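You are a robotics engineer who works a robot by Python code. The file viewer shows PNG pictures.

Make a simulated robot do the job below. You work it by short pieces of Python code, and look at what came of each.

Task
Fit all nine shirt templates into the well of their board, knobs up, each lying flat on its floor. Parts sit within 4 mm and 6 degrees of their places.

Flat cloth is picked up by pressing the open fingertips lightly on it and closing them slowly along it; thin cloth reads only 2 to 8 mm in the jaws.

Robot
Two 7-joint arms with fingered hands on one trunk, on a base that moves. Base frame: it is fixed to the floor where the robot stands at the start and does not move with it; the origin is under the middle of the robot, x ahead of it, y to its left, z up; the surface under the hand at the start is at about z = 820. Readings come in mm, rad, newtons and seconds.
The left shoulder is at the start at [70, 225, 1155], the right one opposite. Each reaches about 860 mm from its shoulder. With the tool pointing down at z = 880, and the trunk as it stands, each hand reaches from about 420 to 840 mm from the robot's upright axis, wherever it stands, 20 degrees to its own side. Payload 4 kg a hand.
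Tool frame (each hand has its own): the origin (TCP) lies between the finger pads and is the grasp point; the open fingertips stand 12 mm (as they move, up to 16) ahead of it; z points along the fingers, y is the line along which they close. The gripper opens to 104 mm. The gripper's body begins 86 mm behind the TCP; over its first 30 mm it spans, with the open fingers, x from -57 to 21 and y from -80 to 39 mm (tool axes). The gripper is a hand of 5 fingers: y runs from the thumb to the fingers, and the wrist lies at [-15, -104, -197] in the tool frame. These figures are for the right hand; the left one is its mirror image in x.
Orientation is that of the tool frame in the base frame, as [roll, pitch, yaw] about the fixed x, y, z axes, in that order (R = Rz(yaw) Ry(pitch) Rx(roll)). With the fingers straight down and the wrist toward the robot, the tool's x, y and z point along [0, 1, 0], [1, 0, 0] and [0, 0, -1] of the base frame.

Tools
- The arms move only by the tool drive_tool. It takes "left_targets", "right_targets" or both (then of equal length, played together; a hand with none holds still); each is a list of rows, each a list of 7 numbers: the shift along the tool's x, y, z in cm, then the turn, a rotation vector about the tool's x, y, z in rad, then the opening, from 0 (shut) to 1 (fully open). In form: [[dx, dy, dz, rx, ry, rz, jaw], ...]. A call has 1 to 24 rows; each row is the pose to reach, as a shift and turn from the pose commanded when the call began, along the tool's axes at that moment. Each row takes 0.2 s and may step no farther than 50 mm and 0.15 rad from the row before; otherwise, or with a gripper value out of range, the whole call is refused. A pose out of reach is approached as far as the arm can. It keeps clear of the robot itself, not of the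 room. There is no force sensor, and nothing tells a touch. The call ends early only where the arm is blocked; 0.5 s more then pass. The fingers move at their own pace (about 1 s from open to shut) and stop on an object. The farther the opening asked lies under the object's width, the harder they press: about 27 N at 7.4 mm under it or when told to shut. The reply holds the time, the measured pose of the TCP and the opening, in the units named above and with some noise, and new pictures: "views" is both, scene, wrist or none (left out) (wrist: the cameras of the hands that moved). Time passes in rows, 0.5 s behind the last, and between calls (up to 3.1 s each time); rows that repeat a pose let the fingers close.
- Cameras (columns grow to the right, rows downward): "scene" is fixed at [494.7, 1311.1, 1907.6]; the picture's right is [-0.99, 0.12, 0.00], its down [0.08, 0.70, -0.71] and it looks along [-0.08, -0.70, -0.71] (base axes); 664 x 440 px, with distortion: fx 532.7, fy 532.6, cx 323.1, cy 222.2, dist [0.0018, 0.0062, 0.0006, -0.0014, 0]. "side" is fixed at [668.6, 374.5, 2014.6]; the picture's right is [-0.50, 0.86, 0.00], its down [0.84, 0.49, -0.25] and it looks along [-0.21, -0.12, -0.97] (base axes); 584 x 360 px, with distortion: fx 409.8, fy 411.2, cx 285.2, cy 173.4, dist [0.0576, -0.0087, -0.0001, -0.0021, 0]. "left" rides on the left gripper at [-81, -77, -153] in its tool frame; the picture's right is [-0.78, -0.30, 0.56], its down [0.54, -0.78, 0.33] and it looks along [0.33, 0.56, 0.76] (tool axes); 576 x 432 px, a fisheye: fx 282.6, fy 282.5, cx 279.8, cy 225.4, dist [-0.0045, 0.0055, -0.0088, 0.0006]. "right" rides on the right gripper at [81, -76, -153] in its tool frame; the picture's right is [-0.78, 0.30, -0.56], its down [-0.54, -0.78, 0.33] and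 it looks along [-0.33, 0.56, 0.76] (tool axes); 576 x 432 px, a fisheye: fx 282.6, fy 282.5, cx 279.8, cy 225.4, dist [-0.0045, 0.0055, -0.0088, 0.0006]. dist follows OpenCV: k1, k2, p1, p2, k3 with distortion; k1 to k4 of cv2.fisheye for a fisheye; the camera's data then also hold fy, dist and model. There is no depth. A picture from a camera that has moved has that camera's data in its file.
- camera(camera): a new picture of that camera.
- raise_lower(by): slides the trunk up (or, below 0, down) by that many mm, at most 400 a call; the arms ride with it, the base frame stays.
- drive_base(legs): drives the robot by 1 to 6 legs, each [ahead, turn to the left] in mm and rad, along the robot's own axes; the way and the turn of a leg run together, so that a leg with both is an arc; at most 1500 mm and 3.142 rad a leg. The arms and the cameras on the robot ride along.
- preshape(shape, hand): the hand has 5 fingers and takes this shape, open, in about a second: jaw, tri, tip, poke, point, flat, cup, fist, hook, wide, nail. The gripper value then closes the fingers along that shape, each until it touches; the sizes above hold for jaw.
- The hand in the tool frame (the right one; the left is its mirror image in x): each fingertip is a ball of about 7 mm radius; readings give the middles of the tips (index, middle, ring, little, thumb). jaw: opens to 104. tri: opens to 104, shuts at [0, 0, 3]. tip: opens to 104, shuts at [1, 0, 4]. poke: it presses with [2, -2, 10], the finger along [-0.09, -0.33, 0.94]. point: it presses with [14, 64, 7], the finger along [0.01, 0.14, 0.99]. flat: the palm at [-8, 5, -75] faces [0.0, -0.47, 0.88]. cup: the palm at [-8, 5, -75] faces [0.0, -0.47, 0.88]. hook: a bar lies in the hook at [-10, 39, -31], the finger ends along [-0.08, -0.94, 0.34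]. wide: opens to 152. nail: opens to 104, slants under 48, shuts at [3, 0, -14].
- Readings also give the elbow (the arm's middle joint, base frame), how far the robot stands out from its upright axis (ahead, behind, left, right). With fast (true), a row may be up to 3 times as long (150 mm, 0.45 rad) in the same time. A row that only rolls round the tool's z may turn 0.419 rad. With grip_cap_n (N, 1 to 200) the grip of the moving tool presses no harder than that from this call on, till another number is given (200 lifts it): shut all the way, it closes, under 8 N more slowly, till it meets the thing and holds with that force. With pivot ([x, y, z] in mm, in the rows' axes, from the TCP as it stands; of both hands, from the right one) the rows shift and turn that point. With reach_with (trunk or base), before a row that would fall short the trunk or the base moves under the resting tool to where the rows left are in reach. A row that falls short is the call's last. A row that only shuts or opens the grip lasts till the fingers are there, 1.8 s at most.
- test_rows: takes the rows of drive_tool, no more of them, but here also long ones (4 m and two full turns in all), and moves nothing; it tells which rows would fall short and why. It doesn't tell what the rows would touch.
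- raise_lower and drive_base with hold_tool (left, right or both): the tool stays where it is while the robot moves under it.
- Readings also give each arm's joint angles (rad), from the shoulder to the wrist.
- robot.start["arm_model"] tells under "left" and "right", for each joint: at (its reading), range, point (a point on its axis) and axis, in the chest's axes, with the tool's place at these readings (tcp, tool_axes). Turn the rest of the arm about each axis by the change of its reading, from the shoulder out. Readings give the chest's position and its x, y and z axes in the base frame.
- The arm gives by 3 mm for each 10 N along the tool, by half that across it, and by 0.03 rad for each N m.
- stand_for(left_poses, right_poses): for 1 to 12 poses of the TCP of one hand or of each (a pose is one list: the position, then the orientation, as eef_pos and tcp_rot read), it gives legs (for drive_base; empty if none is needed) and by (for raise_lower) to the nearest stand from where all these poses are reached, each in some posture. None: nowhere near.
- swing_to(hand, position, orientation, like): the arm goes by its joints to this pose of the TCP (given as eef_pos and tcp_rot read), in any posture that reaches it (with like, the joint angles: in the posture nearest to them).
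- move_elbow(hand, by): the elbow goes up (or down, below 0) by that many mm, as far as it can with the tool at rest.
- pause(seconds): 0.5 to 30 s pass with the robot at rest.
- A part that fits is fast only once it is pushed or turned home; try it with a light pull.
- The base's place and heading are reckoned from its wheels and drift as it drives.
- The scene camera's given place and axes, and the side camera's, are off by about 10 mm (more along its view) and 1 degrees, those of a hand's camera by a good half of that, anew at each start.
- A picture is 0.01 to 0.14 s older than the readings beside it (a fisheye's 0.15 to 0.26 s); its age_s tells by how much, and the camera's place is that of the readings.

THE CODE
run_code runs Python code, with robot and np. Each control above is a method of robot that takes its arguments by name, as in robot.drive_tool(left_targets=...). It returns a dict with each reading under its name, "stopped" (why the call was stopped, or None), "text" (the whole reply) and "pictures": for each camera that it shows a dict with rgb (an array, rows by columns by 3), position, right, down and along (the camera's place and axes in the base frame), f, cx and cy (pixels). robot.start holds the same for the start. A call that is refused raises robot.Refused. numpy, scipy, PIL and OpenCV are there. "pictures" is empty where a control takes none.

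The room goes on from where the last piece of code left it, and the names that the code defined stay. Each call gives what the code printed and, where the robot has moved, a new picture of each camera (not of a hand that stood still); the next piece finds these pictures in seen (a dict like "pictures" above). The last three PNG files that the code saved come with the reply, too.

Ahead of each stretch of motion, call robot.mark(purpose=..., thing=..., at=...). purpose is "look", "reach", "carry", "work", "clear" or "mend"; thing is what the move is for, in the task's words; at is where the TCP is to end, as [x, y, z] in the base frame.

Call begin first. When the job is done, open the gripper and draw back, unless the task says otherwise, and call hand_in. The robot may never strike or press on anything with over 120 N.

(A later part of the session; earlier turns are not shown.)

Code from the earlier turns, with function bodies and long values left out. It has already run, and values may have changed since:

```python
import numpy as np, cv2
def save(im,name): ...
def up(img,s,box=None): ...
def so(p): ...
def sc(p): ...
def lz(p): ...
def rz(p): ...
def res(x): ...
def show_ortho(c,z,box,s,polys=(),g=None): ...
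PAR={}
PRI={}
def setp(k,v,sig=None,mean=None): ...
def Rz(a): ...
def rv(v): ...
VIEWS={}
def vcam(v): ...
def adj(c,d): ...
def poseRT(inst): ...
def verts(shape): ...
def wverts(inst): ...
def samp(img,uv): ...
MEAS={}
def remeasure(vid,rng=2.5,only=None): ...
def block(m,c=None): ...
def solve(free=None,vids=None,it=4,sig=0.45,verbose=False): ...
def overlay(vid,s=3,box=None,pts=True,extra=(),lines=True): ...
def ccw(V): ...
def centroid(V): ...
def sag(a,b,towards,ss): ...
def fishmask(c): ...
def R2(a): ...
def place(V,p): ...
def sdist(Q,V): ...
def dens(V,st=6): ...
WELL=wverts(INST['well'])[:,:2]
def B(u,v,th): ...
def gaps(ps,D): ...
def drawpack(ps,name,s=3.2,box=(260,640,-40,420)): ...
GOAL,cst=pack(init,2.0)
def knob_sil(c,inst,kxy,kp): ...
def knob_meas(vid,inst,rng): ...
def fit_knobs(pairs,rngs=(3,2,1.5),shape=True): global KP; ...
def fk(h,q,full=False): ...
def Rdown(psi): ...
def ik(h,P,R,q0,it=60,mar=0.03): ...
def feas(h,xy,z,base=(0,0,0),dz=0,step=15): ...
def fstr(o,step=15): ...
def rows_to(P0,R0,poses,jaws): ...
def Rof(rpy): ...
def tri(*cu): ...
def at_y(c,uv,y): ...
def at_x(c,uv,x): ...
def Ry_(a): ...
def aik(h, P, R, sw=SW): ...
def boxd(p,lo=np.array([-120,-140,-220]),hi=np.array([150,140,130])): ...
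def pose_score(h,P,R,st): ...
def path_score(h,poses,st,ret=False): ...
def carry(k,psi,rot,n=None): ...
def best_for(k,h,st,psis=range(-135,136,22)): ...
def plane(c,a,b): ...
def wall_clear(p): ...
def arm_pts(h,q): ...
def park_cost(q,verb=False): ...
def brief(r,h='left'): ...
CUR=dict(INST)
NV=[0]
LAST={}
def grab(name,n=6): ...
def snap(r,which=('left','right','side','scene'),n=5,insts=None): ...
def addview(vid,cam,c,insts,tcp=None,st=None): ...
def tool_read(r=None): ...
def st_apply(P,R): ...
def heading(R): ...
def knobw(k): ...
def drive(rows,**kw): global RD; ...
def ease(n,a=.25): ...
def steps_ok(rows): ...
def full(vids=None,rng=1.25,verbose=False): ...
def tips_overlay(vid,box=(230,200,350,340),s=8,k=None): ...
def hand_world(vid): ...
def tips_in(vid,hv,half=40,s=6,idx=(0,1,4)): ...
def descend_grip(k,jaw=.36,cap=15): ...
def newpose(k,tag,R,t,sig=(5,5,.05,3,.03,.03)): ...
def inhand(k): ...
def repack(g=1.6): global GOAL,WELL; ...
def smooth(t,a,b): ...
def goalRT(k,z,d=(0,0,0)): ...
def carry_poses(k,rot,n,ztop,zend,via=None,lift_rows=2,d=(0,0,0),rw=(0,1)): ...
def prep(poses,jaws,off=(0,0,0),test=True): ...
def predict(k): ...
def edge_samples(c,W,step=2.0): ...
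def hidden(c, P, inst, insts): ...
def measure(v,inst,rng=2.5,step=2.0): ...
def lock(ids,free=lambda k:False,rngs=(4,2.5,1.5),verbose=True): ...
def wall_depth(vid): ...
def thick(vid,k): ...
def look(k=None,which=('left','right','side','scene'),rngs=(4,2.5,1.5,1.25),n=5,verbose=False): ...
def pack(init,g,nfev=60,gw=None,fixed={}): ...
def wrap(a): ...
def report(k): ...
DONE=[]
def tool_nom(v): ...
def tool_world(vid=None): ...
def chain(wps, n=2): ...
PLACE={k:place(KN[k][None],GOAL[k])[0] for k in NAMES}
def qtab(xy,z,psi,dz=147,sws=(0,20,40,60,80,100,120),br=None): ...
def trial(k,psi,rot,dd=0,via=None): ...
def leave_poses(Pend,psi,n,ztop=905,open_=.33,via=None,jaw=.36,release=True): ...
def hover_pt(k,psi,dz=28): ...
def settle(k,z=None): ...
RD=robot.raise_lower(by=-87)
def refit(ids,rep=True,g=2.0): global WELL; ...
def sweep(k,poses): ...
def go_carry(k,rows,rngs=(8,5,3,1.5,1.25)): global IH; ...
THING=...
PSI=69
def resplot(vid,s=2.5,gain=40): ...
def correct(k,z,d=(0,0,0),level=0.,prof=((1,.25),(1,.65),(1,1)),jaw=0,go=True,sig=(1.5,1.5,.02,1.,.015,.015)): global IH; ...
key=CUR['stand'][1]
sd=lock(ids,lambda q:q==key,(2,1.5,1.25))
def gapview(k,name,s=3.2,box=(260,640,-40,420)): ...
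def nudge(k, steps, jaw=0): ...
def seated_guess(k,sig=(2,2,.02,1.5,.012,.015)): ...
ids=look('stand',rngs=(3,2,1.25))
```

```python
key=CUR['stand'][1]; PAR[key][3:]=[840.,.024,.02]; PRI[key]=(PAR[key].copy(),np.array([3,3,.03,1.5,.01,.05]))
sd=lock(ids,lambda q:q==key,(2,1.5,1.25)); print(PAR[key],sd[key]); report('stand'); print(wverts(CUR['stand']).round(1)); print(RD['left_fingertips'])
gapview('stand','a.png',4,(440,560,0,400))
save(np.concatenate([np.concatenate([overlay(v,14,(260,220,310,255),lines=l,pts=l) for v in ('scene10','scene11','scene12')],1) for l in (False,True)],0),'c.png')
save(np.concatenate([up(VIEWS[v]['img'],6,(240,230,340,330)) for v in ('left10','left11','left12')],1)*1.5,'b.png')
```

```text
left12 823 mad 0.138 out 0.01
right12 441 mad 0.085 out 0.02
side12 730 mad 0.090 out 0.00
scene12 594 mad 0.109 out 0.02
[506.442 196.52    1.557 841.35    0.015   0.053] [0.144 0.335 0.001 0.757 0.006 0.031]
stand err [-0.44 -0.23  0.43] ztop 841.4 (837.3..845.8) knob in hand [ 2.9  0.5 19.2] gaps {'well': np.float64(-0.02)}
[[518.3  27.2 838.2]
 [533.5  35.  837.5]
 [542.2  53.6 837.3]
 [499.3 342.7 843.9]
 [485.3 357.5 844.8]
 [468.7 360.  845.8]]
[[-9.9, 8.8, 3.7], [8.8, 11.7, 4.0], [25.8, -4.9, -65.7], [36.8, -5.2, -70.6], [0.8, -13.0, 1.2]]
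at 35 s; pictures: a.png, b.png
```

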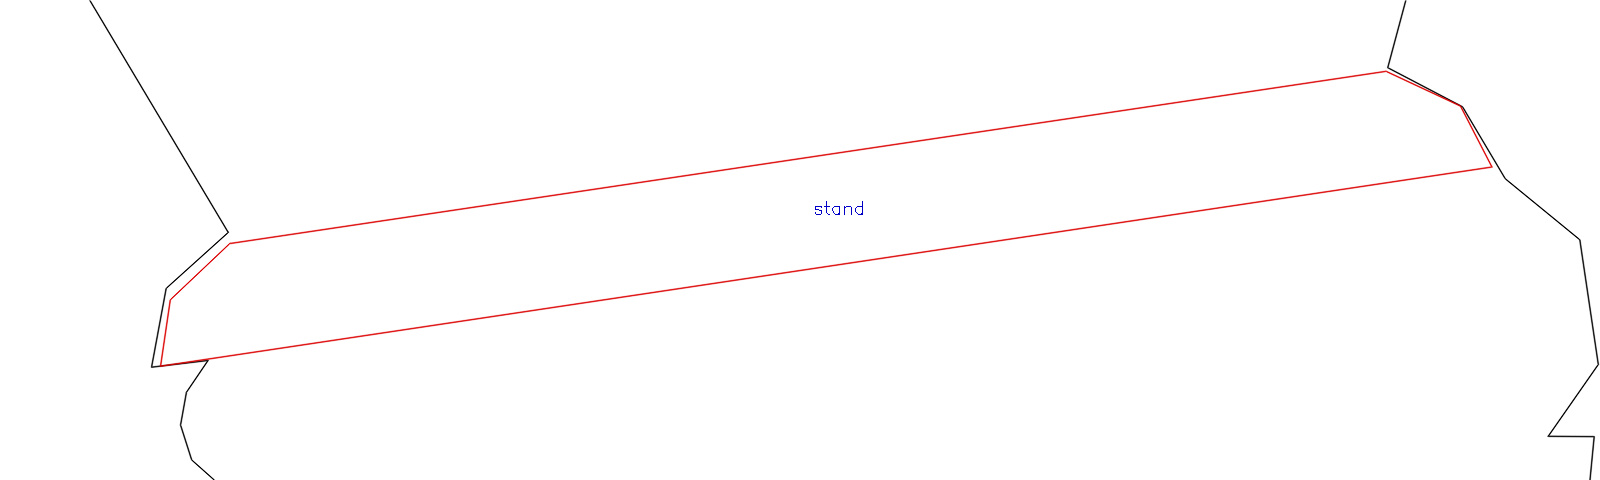

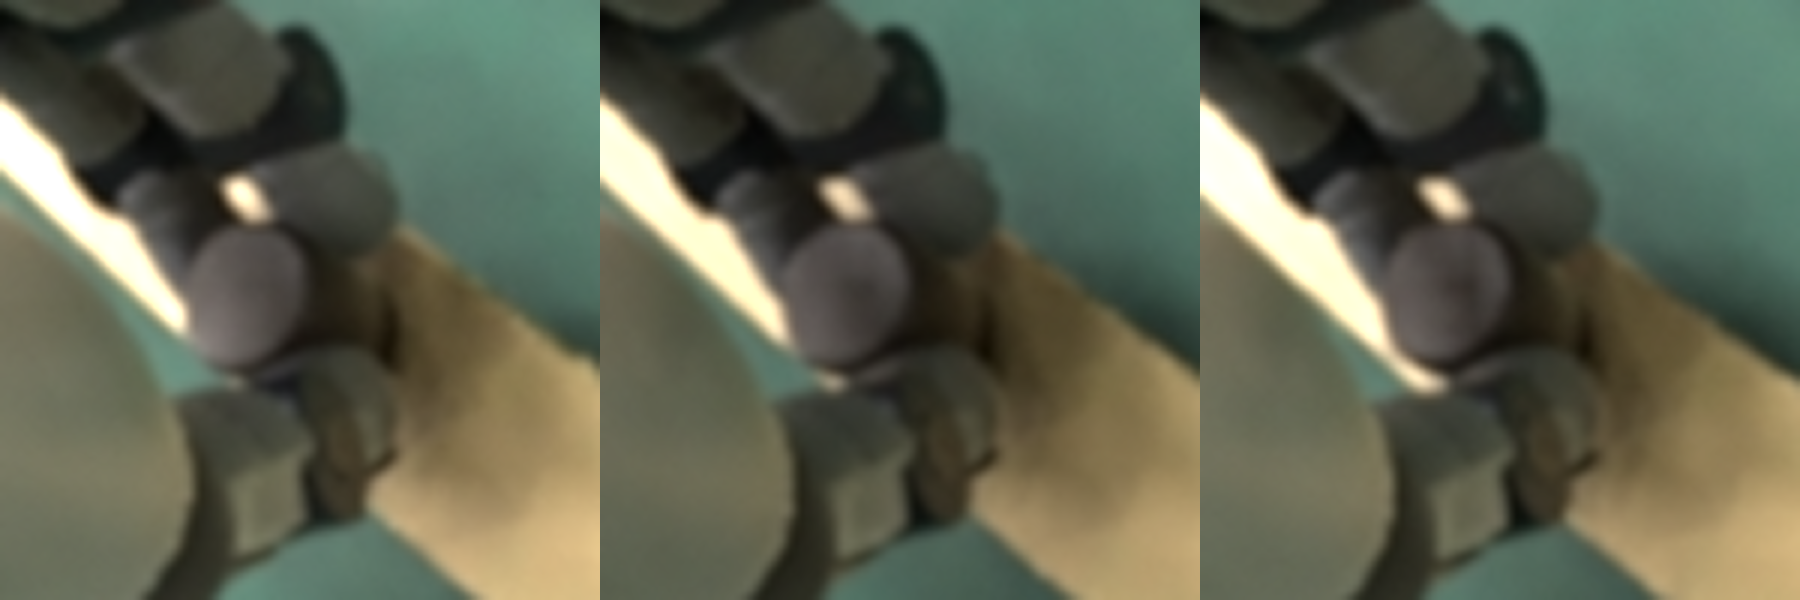

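```python
nudge('stand',[(0,0,2.4,-.2),(.5,.2,3.2,-.5),(1.1,.3,3.2,-.7),(1.1,.3,2,-.7),(.6,.3,.5,-.5),(0,.3,-.5,-.3)])
seated_guess('stand'); ids=look('stand',rngs=(3,2,1.25)); report('stand'); print(tool_world()[0])
save(np.concatenate([overlay(ids[2],14,(295,195,345,230),lines=False,pts=False),overlay(ids[3],14,(260,220,310,255),lines=False,pts=False)],1),'b.png')
save(overlay(ids[0],5,(330,270,576,432),lines=False),'a.png')
```

```text
t 36.0 stop None | pos [512.3, 195.4, 857.3] rot [3.104, -0.002, 2.755] w 9.6 | q [1.363, 0.454, -1.876, 1.936, 0.929, -1.887, 2.649] el [406.0, 387.1, 1149.9] | trunk [74.4, 4.2, 1214.2] base [73.0, -0.5, 0.092]
["left joints allow a turn about the tool's z of: [2.094, -0.524]"]
stand pose [507.839 197.15    1.55  836.058  -0.001   0.   ] sd [0.15  0.28  0.001 0.688 0.006 0.014] n {'left13': 192, 'side13': 85, 'scene13': 49}
vp [-1.873  0.766  0.09   0.002 -0.002 -0.003]
stand err [0.95 0.4  0.02] ztop 836.1 (835.9..836.2) knob in hand [ 1.6  0.3 20.7] gaps {'well': np.float64(0.06)}
[509.616 195.147 856.764]
at 36 s; pictures: scene, left, side, b.png, a.png
```

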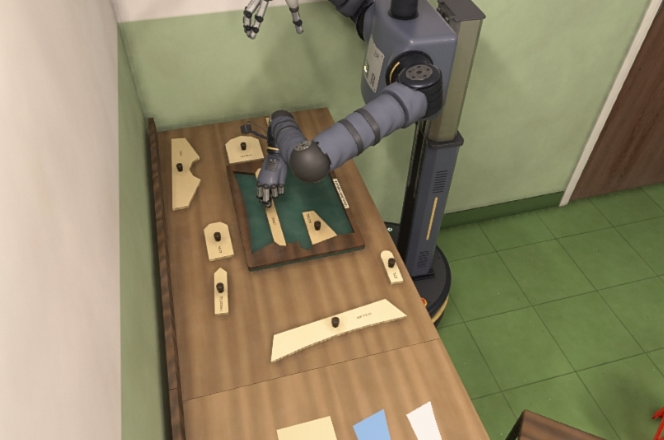

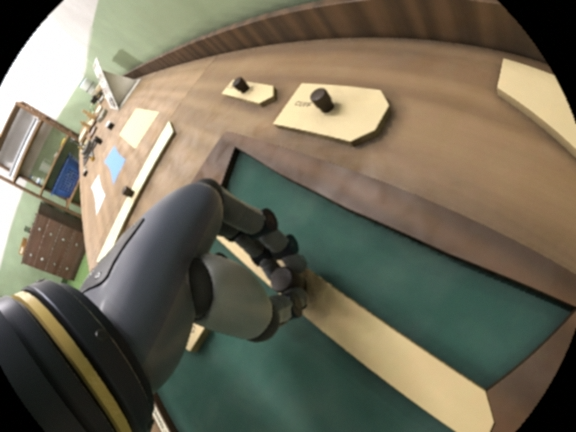

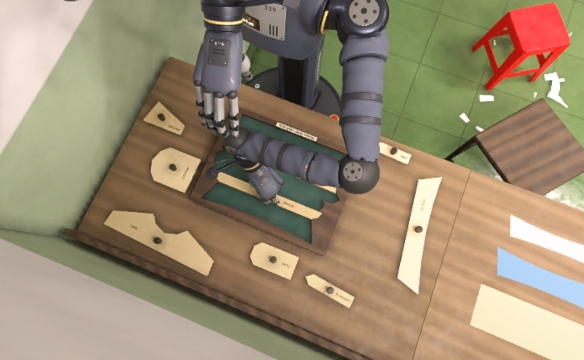

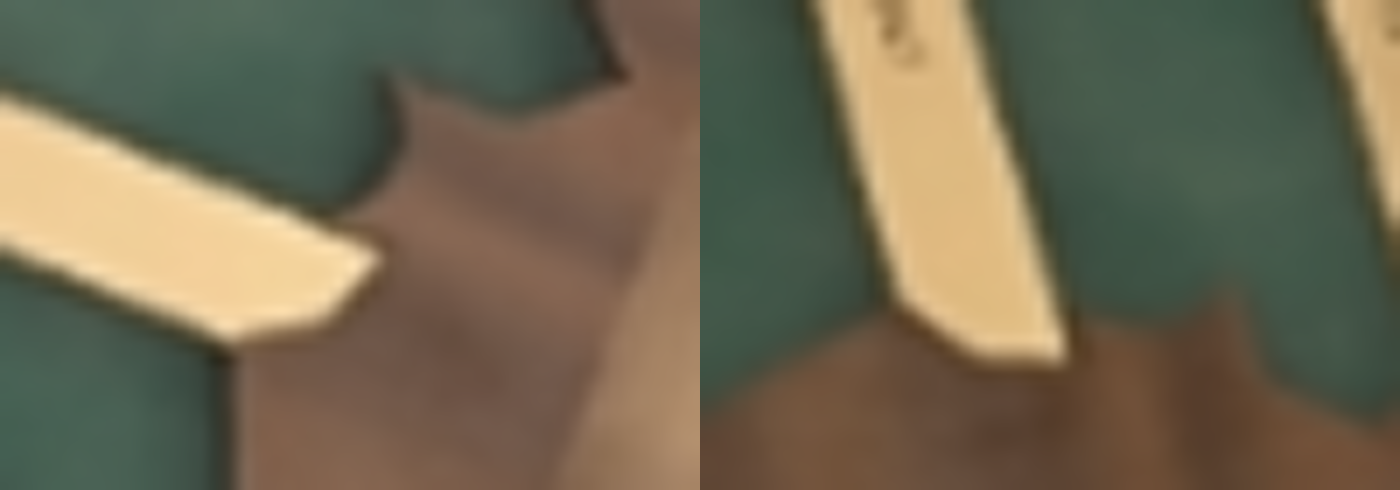

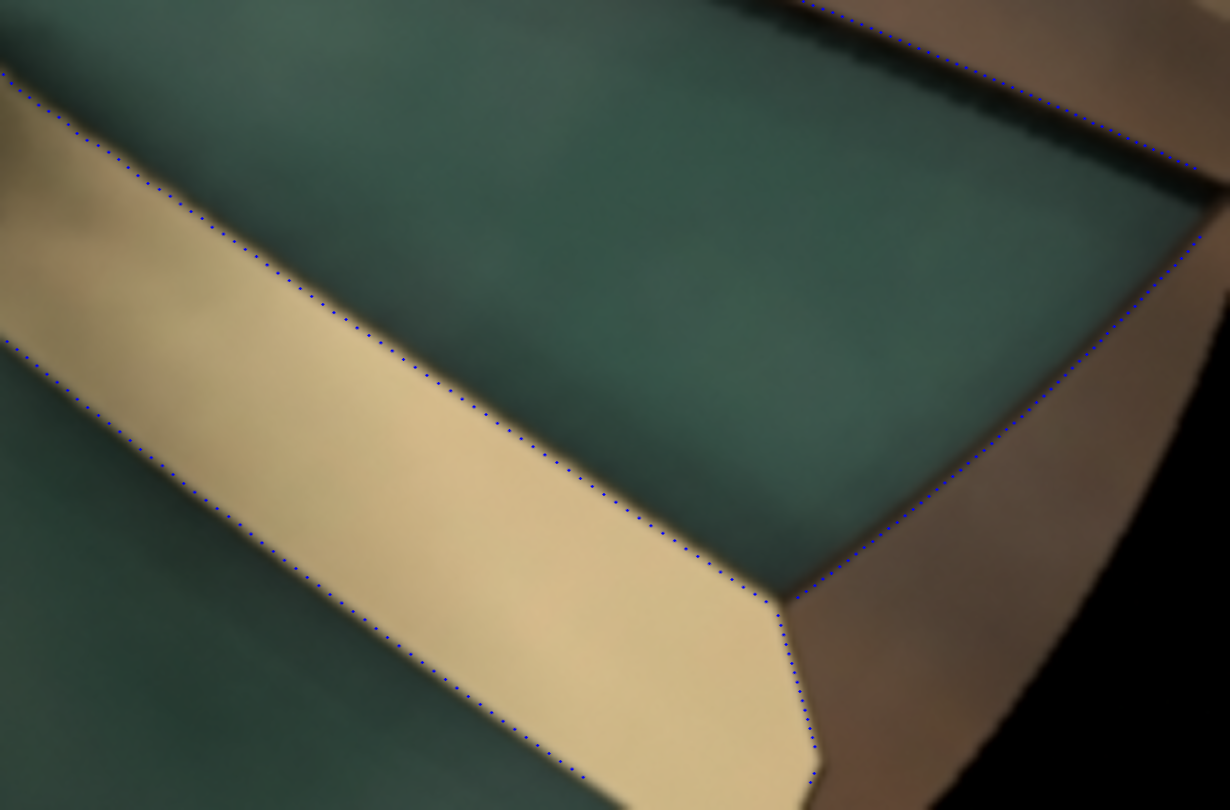

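```python
def leave(k,nxt,psi,n,shift=(0,0,0),ztop=905,open_=.33,via=None,dz=28,test=True,go=True,extra=0):
    global PSI
    Pe=hover_pt(nxt,psi,dz)+[0,0,extra] if isinstance(nxt,str) else np.array(nxt,float)
    ps,js=leave_poses(Pe,psi,n,ztop=ztop,open_=open_,via=via); sh=np.array(shift,float)
    if sh.any(): ps=[(ps[0][0]+sh,ps[0][1])]+[(p+sh*(i<3),r) for i,(p,r) in enumerate(ps)]; js=[0]+js
    rows=prep(ps,js,test=test)
    if not go: return rows
    m=3+int(sh.any())
    if isinstance(nxt,str): robot.mark(purpose='reach',thing=THING[nxt],at=hover_pt(nxt,psi,0).round().tolist())
    else: robot.mark(purpose='clear',thing=THING[k],at=Pe.round().tolist())
    drive(rows); PSI=psi; settle(k)
leave('stand','collar',4,15,shift=(-1.2,-.3,0),via=(480,450))
ids=look('stand'); report('stand')
P,R=tool_world(); print('knob',R.T@(knobw('collar')-P),heading(R))
```

```text
19 (np.float64(37.8), np.float64(0.087))
every row is in reach
t 41.0 stop None | pos [375.2, 616.7, 871.7] rot [3.14, 0.002, 1.647] w 37.6 | q [1.56, 1.906, -2.023, 1.749, 1.691, -0.483, -0.304] el [2.8, 542.5, 1206.7] | trunk [74.3, 4.2, 1214.6] base [72.9, -0.5, 0.092]
["left joints allow a turn about the tool's z of: [2.793, 0.0]"]
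stand pose [506.943 195.398   1.55    0.     -0.     -0.   ] sd [0.088 0.263 0.001 0.001 0.    0.   ] n {'left14': 24, 'right14': 141, 'side14': 109, 'scene14': 77}
vp [ 1.66  -0.621 -0.183  0.001  0.002  0.002]
stand err [ 0.06 -1.35  0.01] ztop 0.0 (836.3..836.3) knob in hand [-429.6  100.    37.7] gaps {'well': np.float64(-0.43)}
knob [ 1.413 -0.133 48.263] 4.508464287542231
at 41 s; pictures: scene, left, side
```

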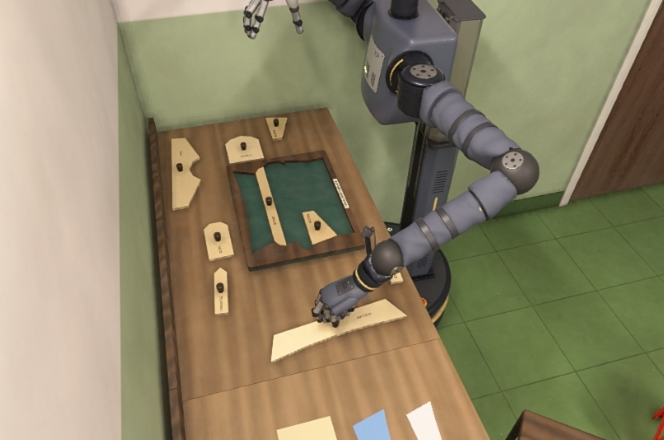

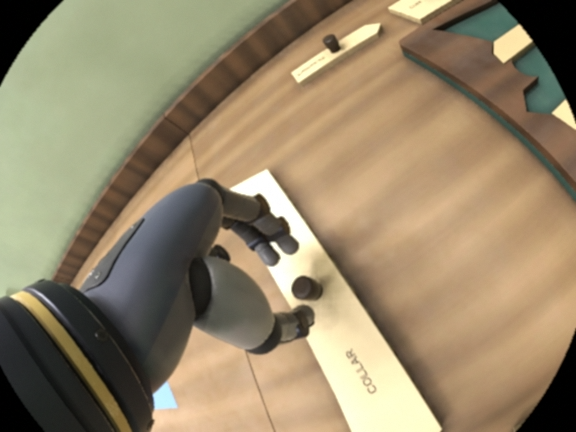

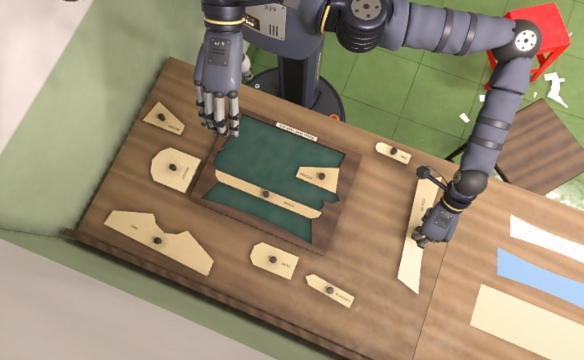

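```python
def slim():
    # keep the joint fit small: forget fixed-camera views that only repeat others
    keep={v for v in VIEWS if VIEWS[v]['cam']=='left'}|set(KEEP)|set(LAST.values())
    for kk in [kk for kk in MEAS if kk[0] not in keep]: MEAS.pop(kk)
KEEP=['side0','scene0','right0','right1','side1','scene1','right2','right3','side7','scene7','right7','side14','scene14','right14','side10','scene10']
for v in ('left11','left12'):
    for kk in [kk for kk in MEAS if kk[0]==v]: MEAS.pop(kk)
slim(); refit(ids+['left13','left10']); report('stand'); report('facL')
descend_grip('collar')
def after_grip(k):
    newpose(k,NV[0]+1,*poseRT(CUR[k]),sig=(5,5,.05,.5,.004,.004)); ids=look(k); print(PAR['p0_'+k],inhand(k)[2],np.array(RD['left_fingertips'])[[0,1,4]].tolist()); return ids
ids=after_grip('collar')
ps=carry_poses('collar',-96,18,884,856,via=(520,480)); print(sweep('collar',ps)); rows=prep(ps,0)
```

```text
yoke-well 0.92; pocket-well 56.48; pocket-yoke 1.03; pocket-stand 1.74; pocket-tab 1.90; collar-well 1.29; collar-stand 2.42; stand-well 0.94; stand-tab 2.87; cuff-well 1.25; cuff-pocket 1.94; cuff-stand 1.95; cuff-facR 1.96; placket-well 1.41; placket-pocket 1.94; placket-tab 2.00; tab-well 1.40; facL-well 1.57; facL-yoke 2.00; facL-pocket 1.99; facL-placket 1.98; facR-well 1.27; facR-yoke 2.52; facR-pocket 1.62
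zt,zr,zw [823.939] [836.02] [836.028] [0.508] cam [-3.347 -2.231 -0.565 -0.002 -0.001 -0.007]
stand err [ 0.19 -1.08  0.1 ] ztop 0.0 (836.0..836.0) knob in hand [-429.7  100.8   38.1] gaps {'well': np.float64(-0.19)}
facL err [ 1.2   1.14 -0.7 ] ztop 0.0 (836.0..836.0) knob in hand [-307.7  -17.3   37.7] gaps {'well': np.float64(0.52)}
descend [ 1.346  0.164 27.045] [-0.001  0.004  0.   ]
t 43.4 stop None | pos [374.3, 615.8, 846.1] rot [-3.141, -0.005, 1.646] w 13.9 | q [1.587, 1.869, -2.133, 1.714, 1.695, -0.398, -0.319] el [14.2, 547.0, 1204.8] | trunk [75.3, 3.6, 1215.7] base [72.9, -0.5, 0.092]
["left joints allow a turn about the tool's z of: [0.0, 0.0]"]
collar pose [372.375 620.095  -0.001 823.864  -0.002  -0.002] sd [0.207 0.126 0.001 0.193 0.003 0.001] n {'left15': 241, 'right15': 69, 'side15': 103, 'scene15': 125}
vp [-1.772 -0.455  1.502  0.     0.    -0.001]
[373.72  620.393  -0.001   0.      0.     -0.   ] [ 0.792  0.517 22.172] [[-9.0, 12.3, 4.0], [8.8, 13.8, 3.0], [0.2, -14.2, 3.3]]
{'cuff': (29.7, 10), 'placket': (29.7, 6), 'stand': (6.4, 17)}
18 (np.float64(36.4), np.float64(0.115))
every row is in reach
at 43 s; pictures: scene, left, side
```

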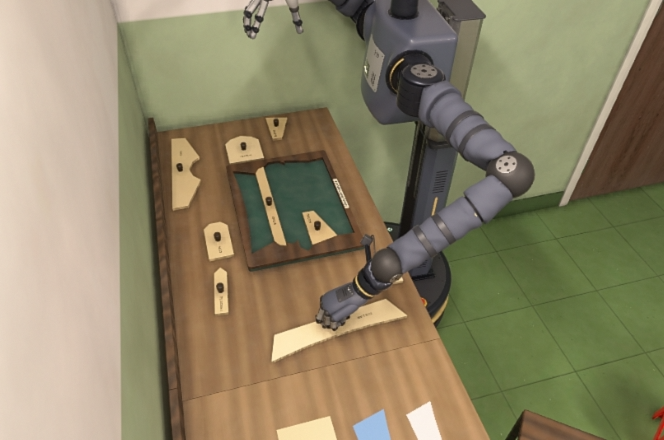

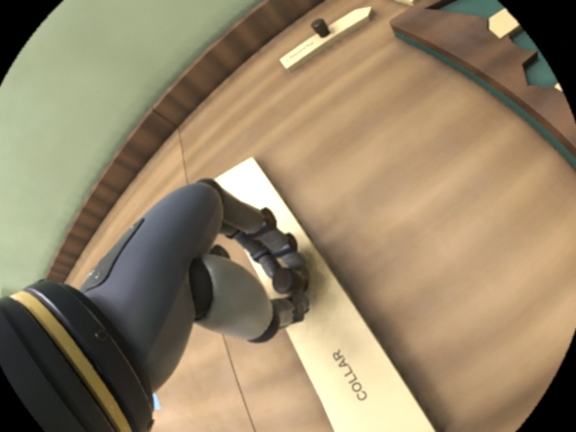

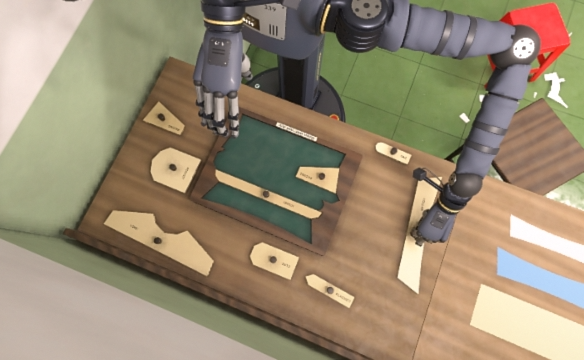

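```python
ps=carry_poses('collar',-96,18,886,857,via=(525,470),d=(1.5,-1,0)); rows=prep(ps,0,test=False)
ids=go_carry('collar',rows); PSI=-92
save(overlay(ids[0],2.5),'a.png'); save(overlay(ids[2],6,(170,130,370,280)),'b.png')
```

```text
18 (np.float64(35.4), np.float64(0.115))
t 47.5 stop None | pos [553.1, 201.1, 879.0] rot [3.14, -0.002, -0.033] w 11.8 | q [1.504, 0.81, -1.908, 1.607, 2.166, -0.853, -1.237] el [343.3, 480.1, 1192.0] | trunk [75.2, 3.9, 1215.9] base [72.9, -0.5, 0.092]
["left joints allow a turn about the tool's z of: [2.269, -0.524]"]
left16 1014 mad 0.213 out 0.05
right16 577 mad 0.152 out 0.05
side16 553 mad 0.088 out 0.00
scene16 435 mad 0.103 out 0.03
collar pose [555.042 199.714  -1.645 857.9     0.042   0.033] sd [0.136 0.359 0.001 0.299 0.002 0.007] n {'left16': 237, 'right16': 119, 'side16': 58, 'scene16': 59}
vp [ 0.593  0.397  0.93   0.001  0.004 -0.002]
collar err [ 2.51 -1.78  2.05] ztop 857.9 (849.0..865.5) knob in hand [ 0.2  0.2 20.8] gaps {'well': np.float64(-6.82), 'stand': np.float64(-0.36)}
at 47 s; pictures: scene, left, side, a.png, b.png
```

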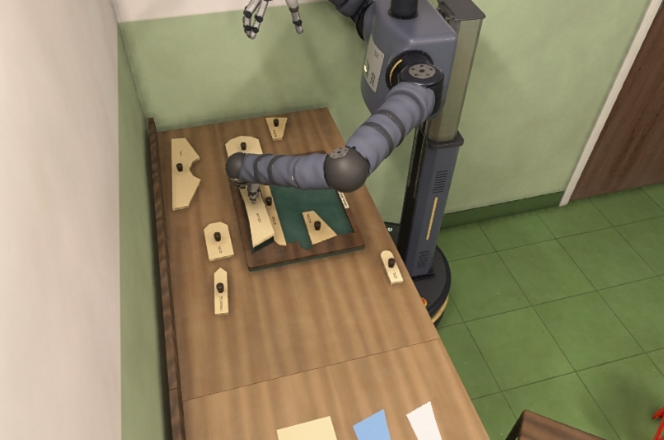

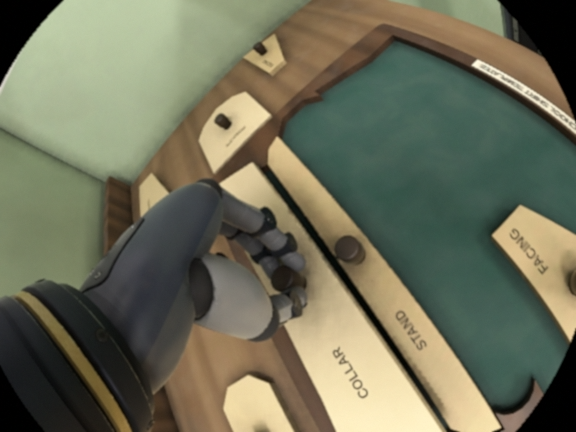

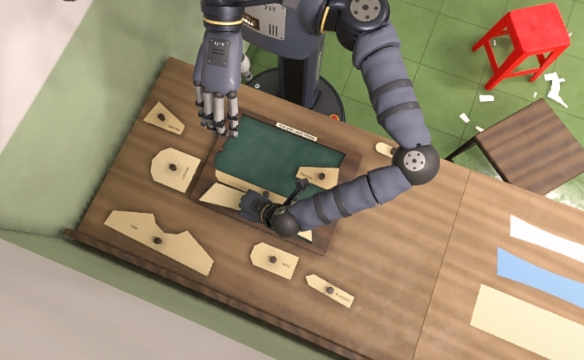

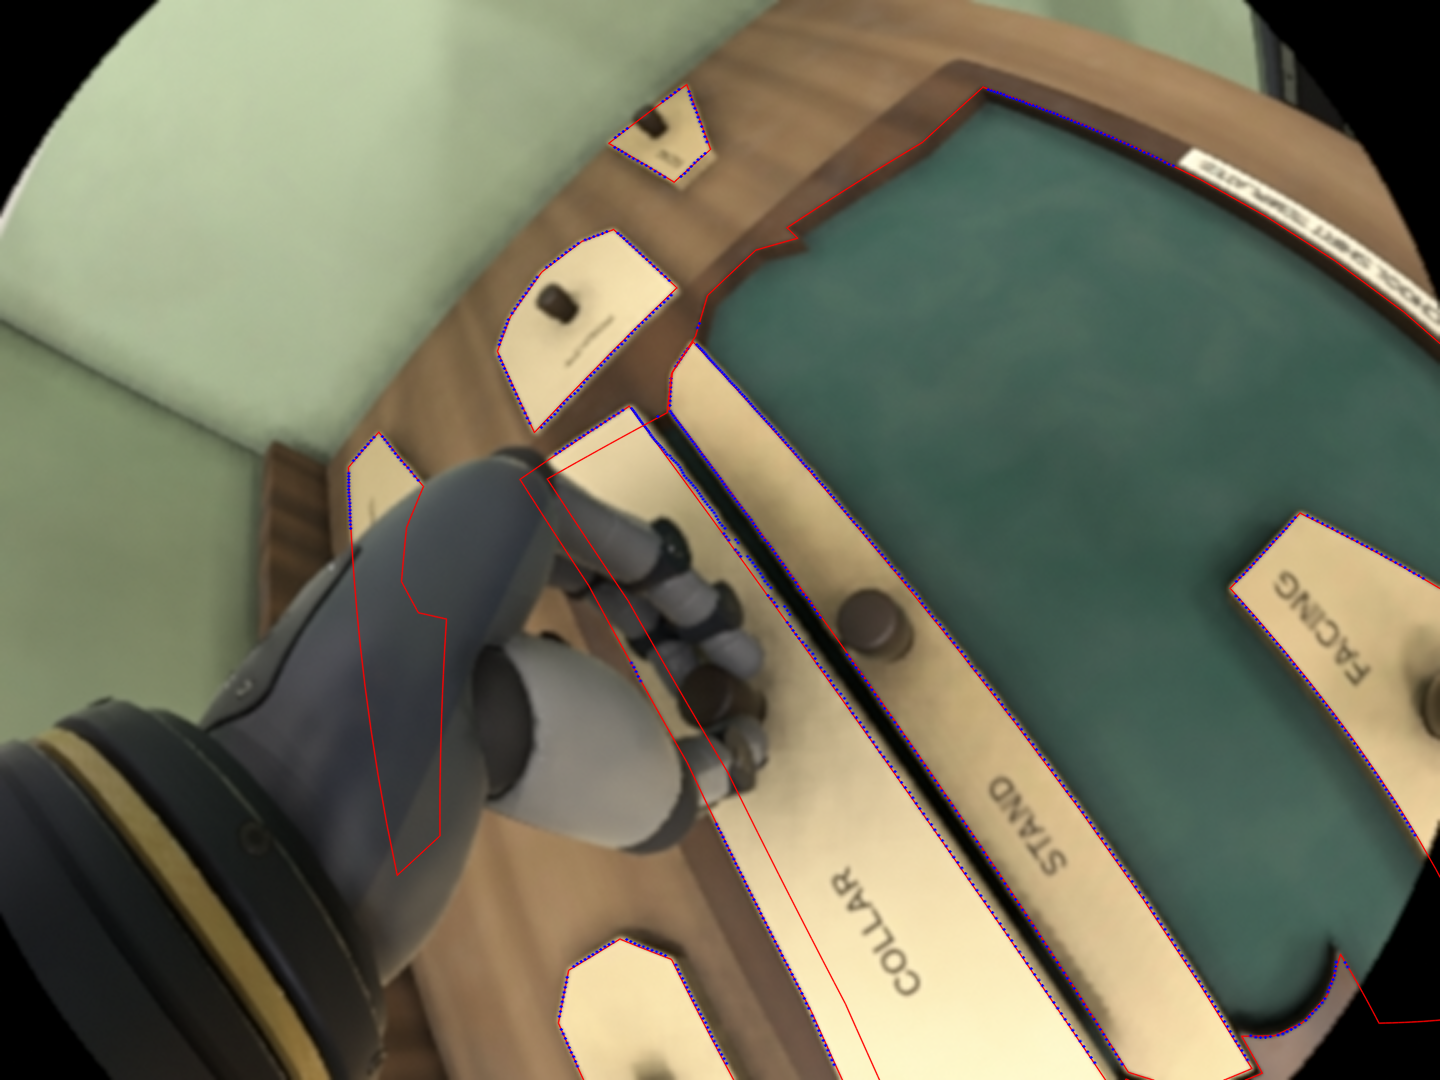

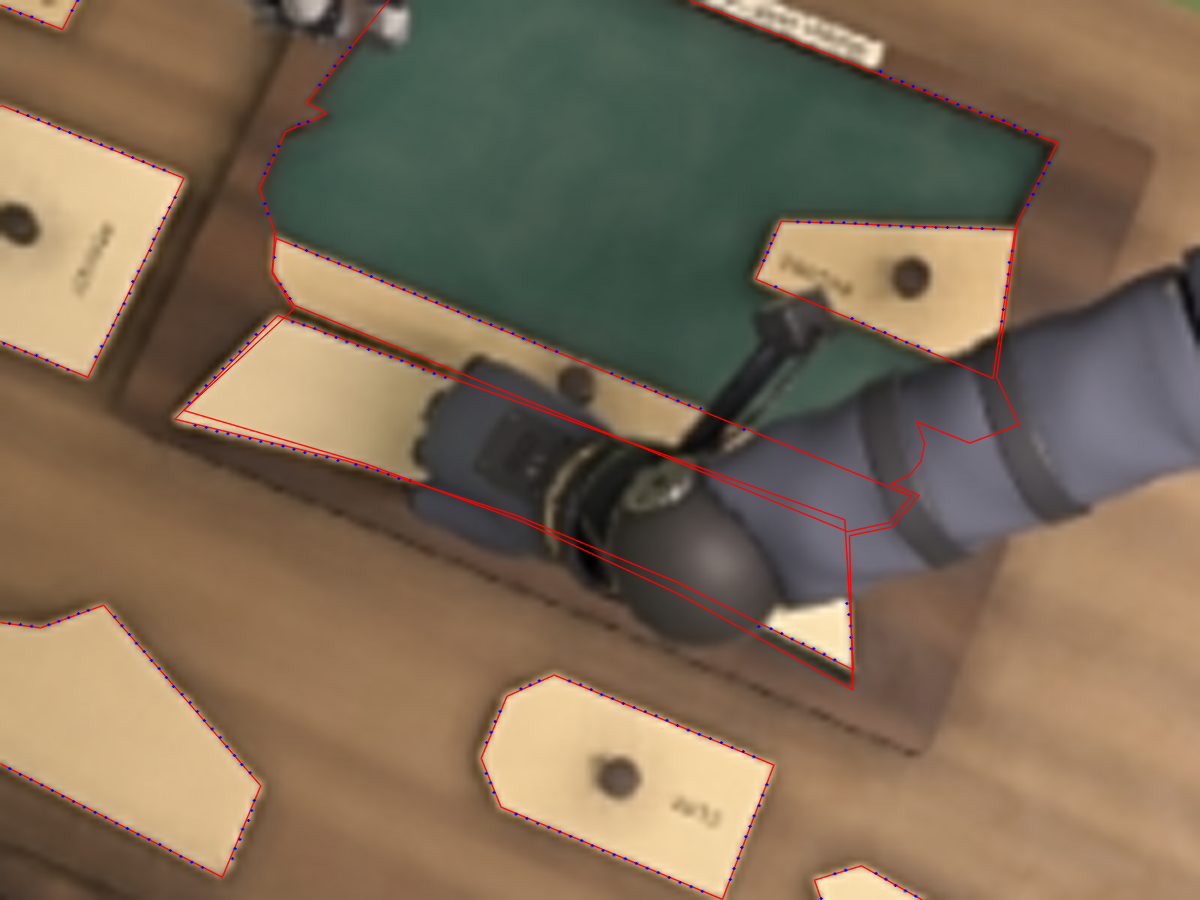

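```python
refit(ids+['left15']); report('collar'); report('stand'); print(PAR[CUR['collar'][1]])
save(resplot('left16'),'a.png'); save(np.concatenate([overlay('left16',6,(230,150,370,330),lines=False,pts=False),overlay('left16',6,(230,150,370,330))],1),'b.png')
```

```text
yoke-well 0.87; pocket-well 56.32; pocket-yoke 0.89; pocket-stand 1.77; pocket-tab 1.94; collar-well 1.27; collar-stand 2.09; stand-well 0.81; stand-tab 2.88; cuff-well 1.22; cuff-pocket 1.93; cuff-stand 1.96; cuff-facR 1.95; placket-well 1.32; placket-pocket 1.90; placket-tab 2.00; tab-well 1.43; facL-well 1.54; facL-yoke 1.99; facL-pocket 1.97; facL-placket 1.97; facR-well 1.23; facR-yoke 2.44; facR-pocket 1.49
zt,zr,zw [824.187] [836.273] [836.328] [0.369] cam [-3.715 -2.189 -0.957 -0.002 -0.    -0.006]
collar err [ 2.5  -1.95  2.07] ztop 858.2 (849.3..865.7) knob in hand [ 0.4  0.4 20.4] gaps {'well': np.float64(-6.83), 'stand': np.float64(-0.48)}
stand err [-0.02 -1.    0.13] ztop 0.0 (836.3..836.3) knob in hand [-43.3   6.1  42.4] gaps {'well': np.float64(-0.17)}
[554.854 199.242  -1.646 858.195   0.042   0.031]
at 47 s; pictures: a.png, b.png
```

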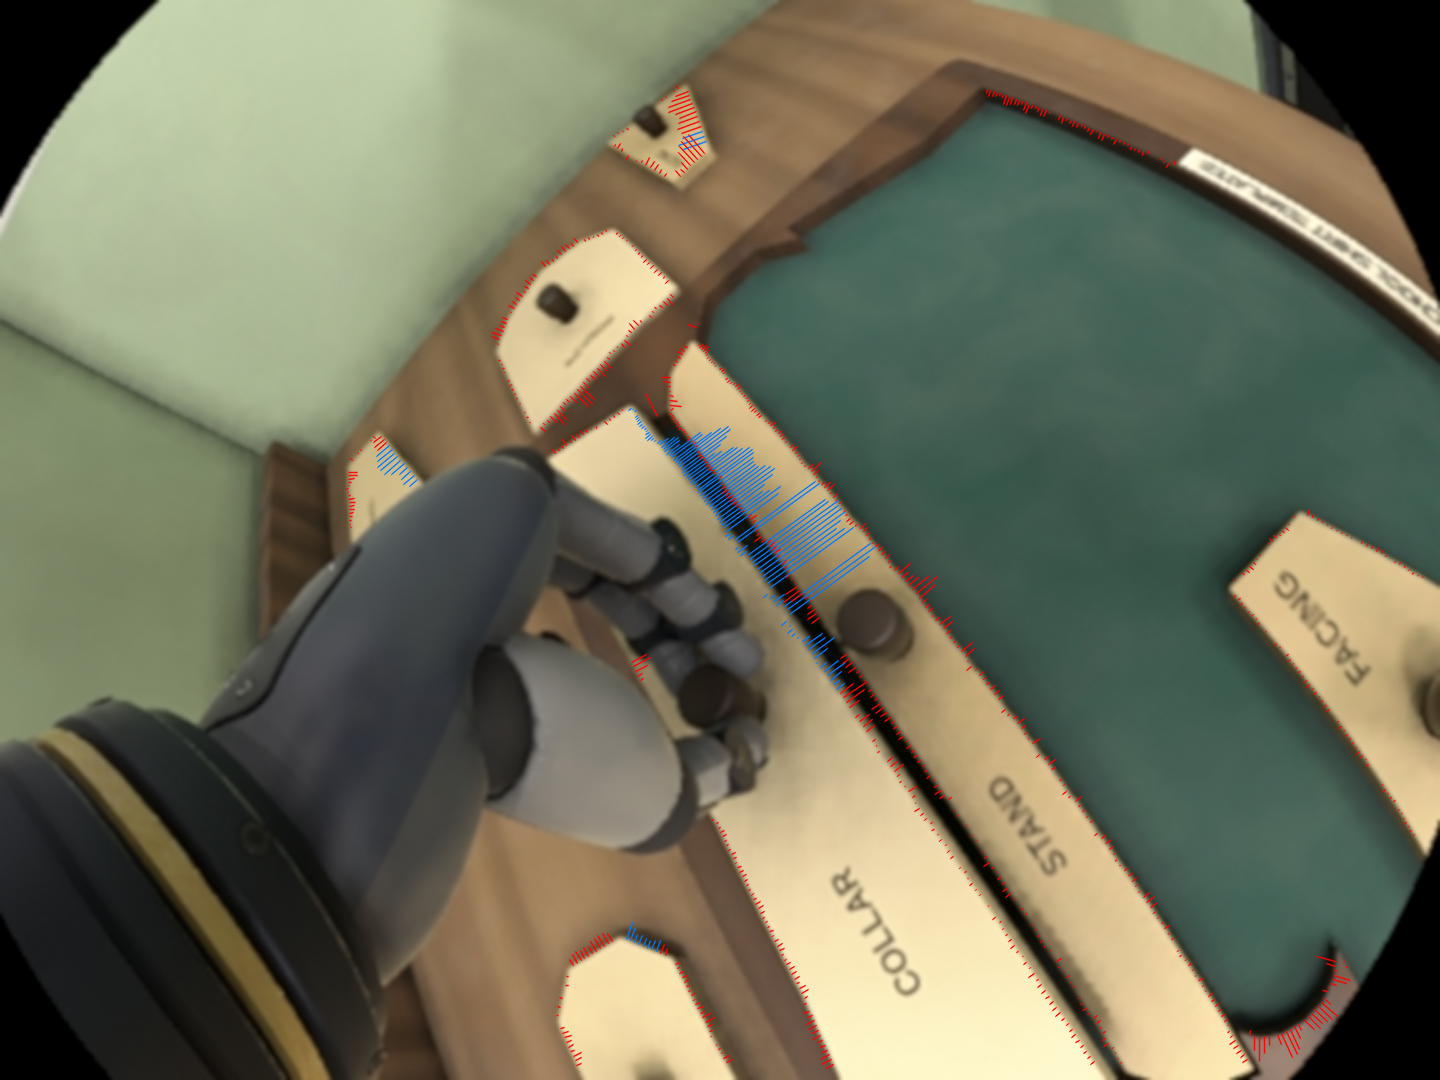

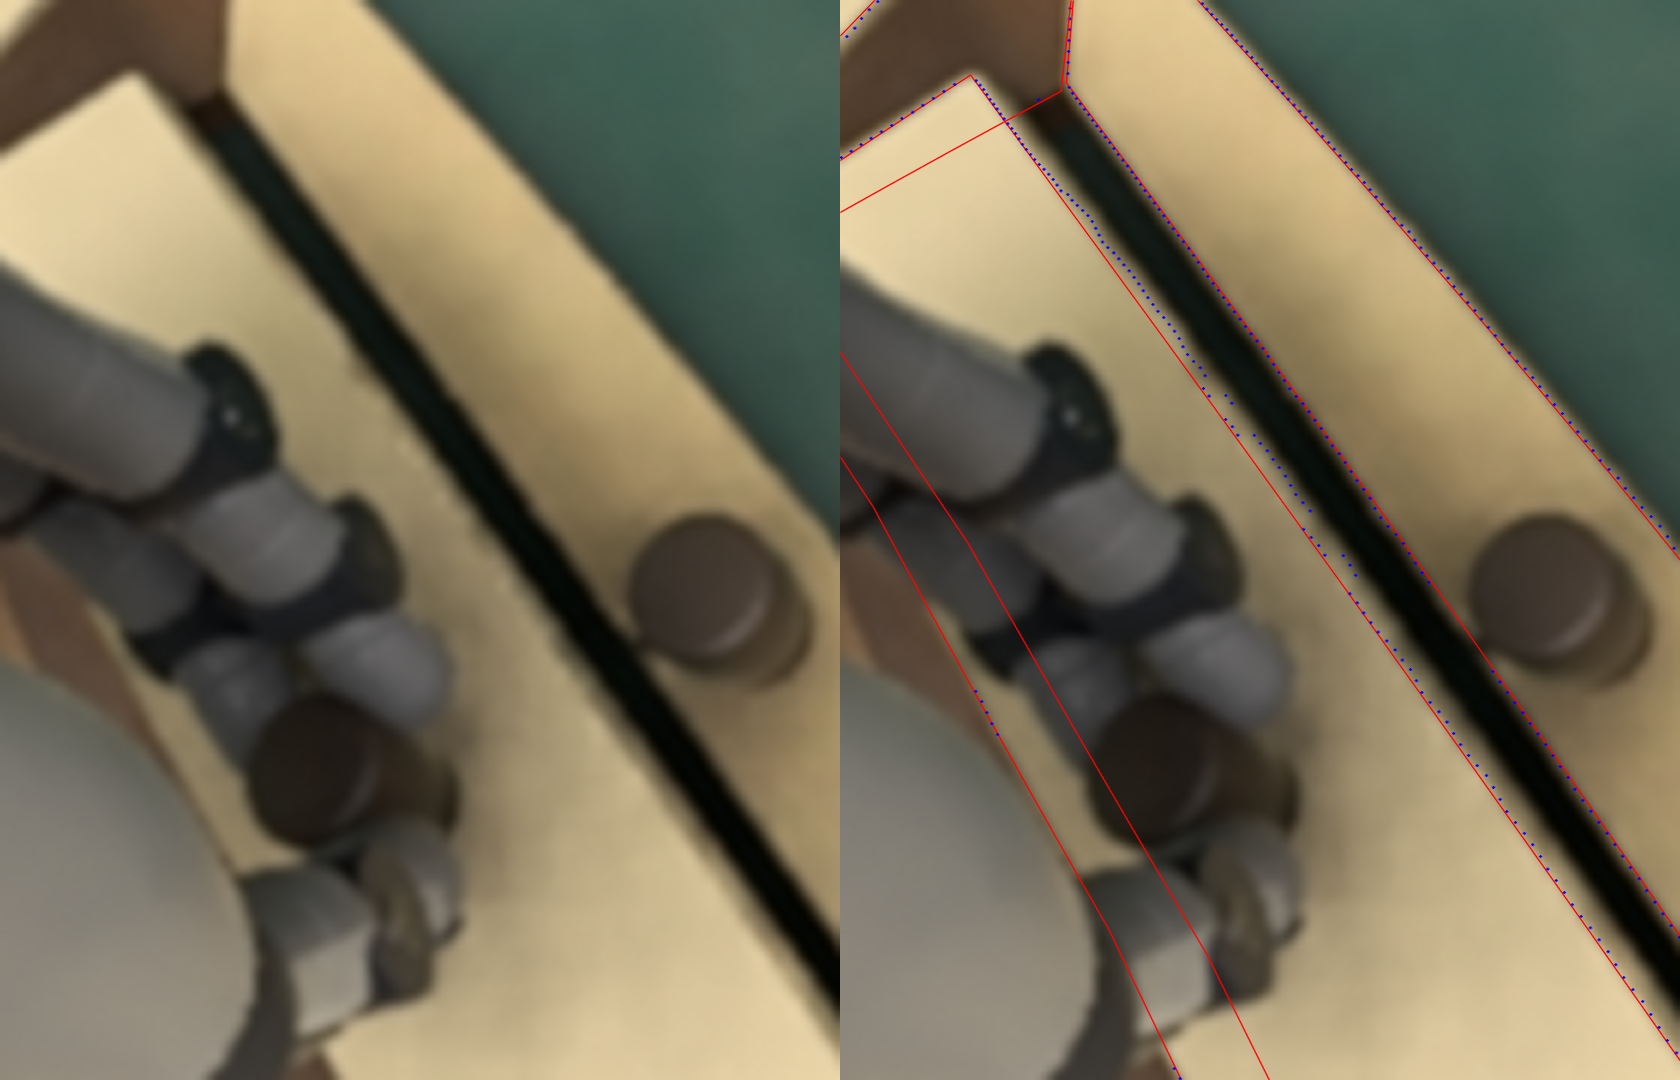

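```python
robot.mark(purpose='carry',thing=THING['collar'],at=np.r_[PLACE['collar'],857].round().tolist())
correct('collar',847.6,level=(1,.9),prof=((.5,.2),(.9,.6),(1,.9),(1,1))); ids=look('collar',rngs=(3,2,1.25),verbose=True); report('collar'); print(heading(tool_world()[1]),heading(tool_world('left16')[1]))
def sidegaps(k,pose=None):
    p=PAR[CUR[k][1]][:3] if pose is None else pose; V=place(verts(k),p); obs=[place(verts(l),PAR[CUR[l][1]][:3]) for l in DONE if l!=k]; out=[]
    for i in range(len(V)):
        Q=V[i]+(V[(i+1)%len(V)]-V[i])*np.array([.03,.5,.97])[:,None]; d=np.min([-sdist(Q,WELL)]+[sdist(Q,o) for o in obs],0)
        out.append(f'({Q[1,0]:.0f},{Q[1,1]:.0f}):'+'/'.join('%.1f'%a if a<9 else '-' for a in d))
    print(' '.join(out))
sidegaps('collar'); sidegaps('collar',GOAL['collar'])
save(overlay(ids[0],2.5),'a.png')
```

```text
correct [ -2.499   1.95  -10.595] deg [-2.422 -1.593 -2.066]
t 48.5 stop None | pos [549.9, 205.5, 870.2] rot [3.099, -0.03, -0.071] w 11.7 | q [1.449, 0.836, -1.873, 1.595, 2.196, -0.857, -1.349] el [334.2, 484.0, 1182.7] | trunk [75.5, 3.6, 1215.8] base [72.9, -0.5, 0.092]
["left joints allow a turn about the tool's z of: [2.269, -0.524]"]
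left17 992 mad 0.124 out 0.03
right17 541 mad 0.111 out 0.01
side17 560 mad 0.082 out 0.00
scene17 420 mad 0.106 out 0.03
collar pose [552.251 201.661  -1.674 848.401   0.002  -0.01 ] sd [0.117 0.281 0.001 0.254 0.002 0.006] n {'left17': 239, 'right17': 122, 'side17': 58, 'scene17': 58}
vp [-0.78   0.006  0.506  0.     0.001  0.006]
collar err [-0.1   0.47  0.45] ztop 848.4 (848.0..848.8) knob in hand [ 0.8  1.4 21.5] gaps {'well': np.float64(-0.0), 'stand': np.float64(1.38)}
-93.78275101755403 -91.98583428480856
(582,163):0.9/1.3/1.6 (570,246):1.7/2.0/2.3 (563,333):2.2/2.7/2.4 (532,360):0.1/0.4/0.8 (524,198):1.4/2.6/3.7 (579,46):2.1/2.3/1.8 (601,79):0.0/0.5/1.0
(582,162):1.6/1.6/1.6 (570,245):1.6/1.6/1.6 (564,332):1.5/1.5/1.6 (533,360):1.3/1.4/1.5 (524,198):2.6/2.6/2.6 (577,45):1.4/1.4/1.3 (600,78):1.4/1.6/1.7
at 49 s; pictures: scene, left, side, a.png
```

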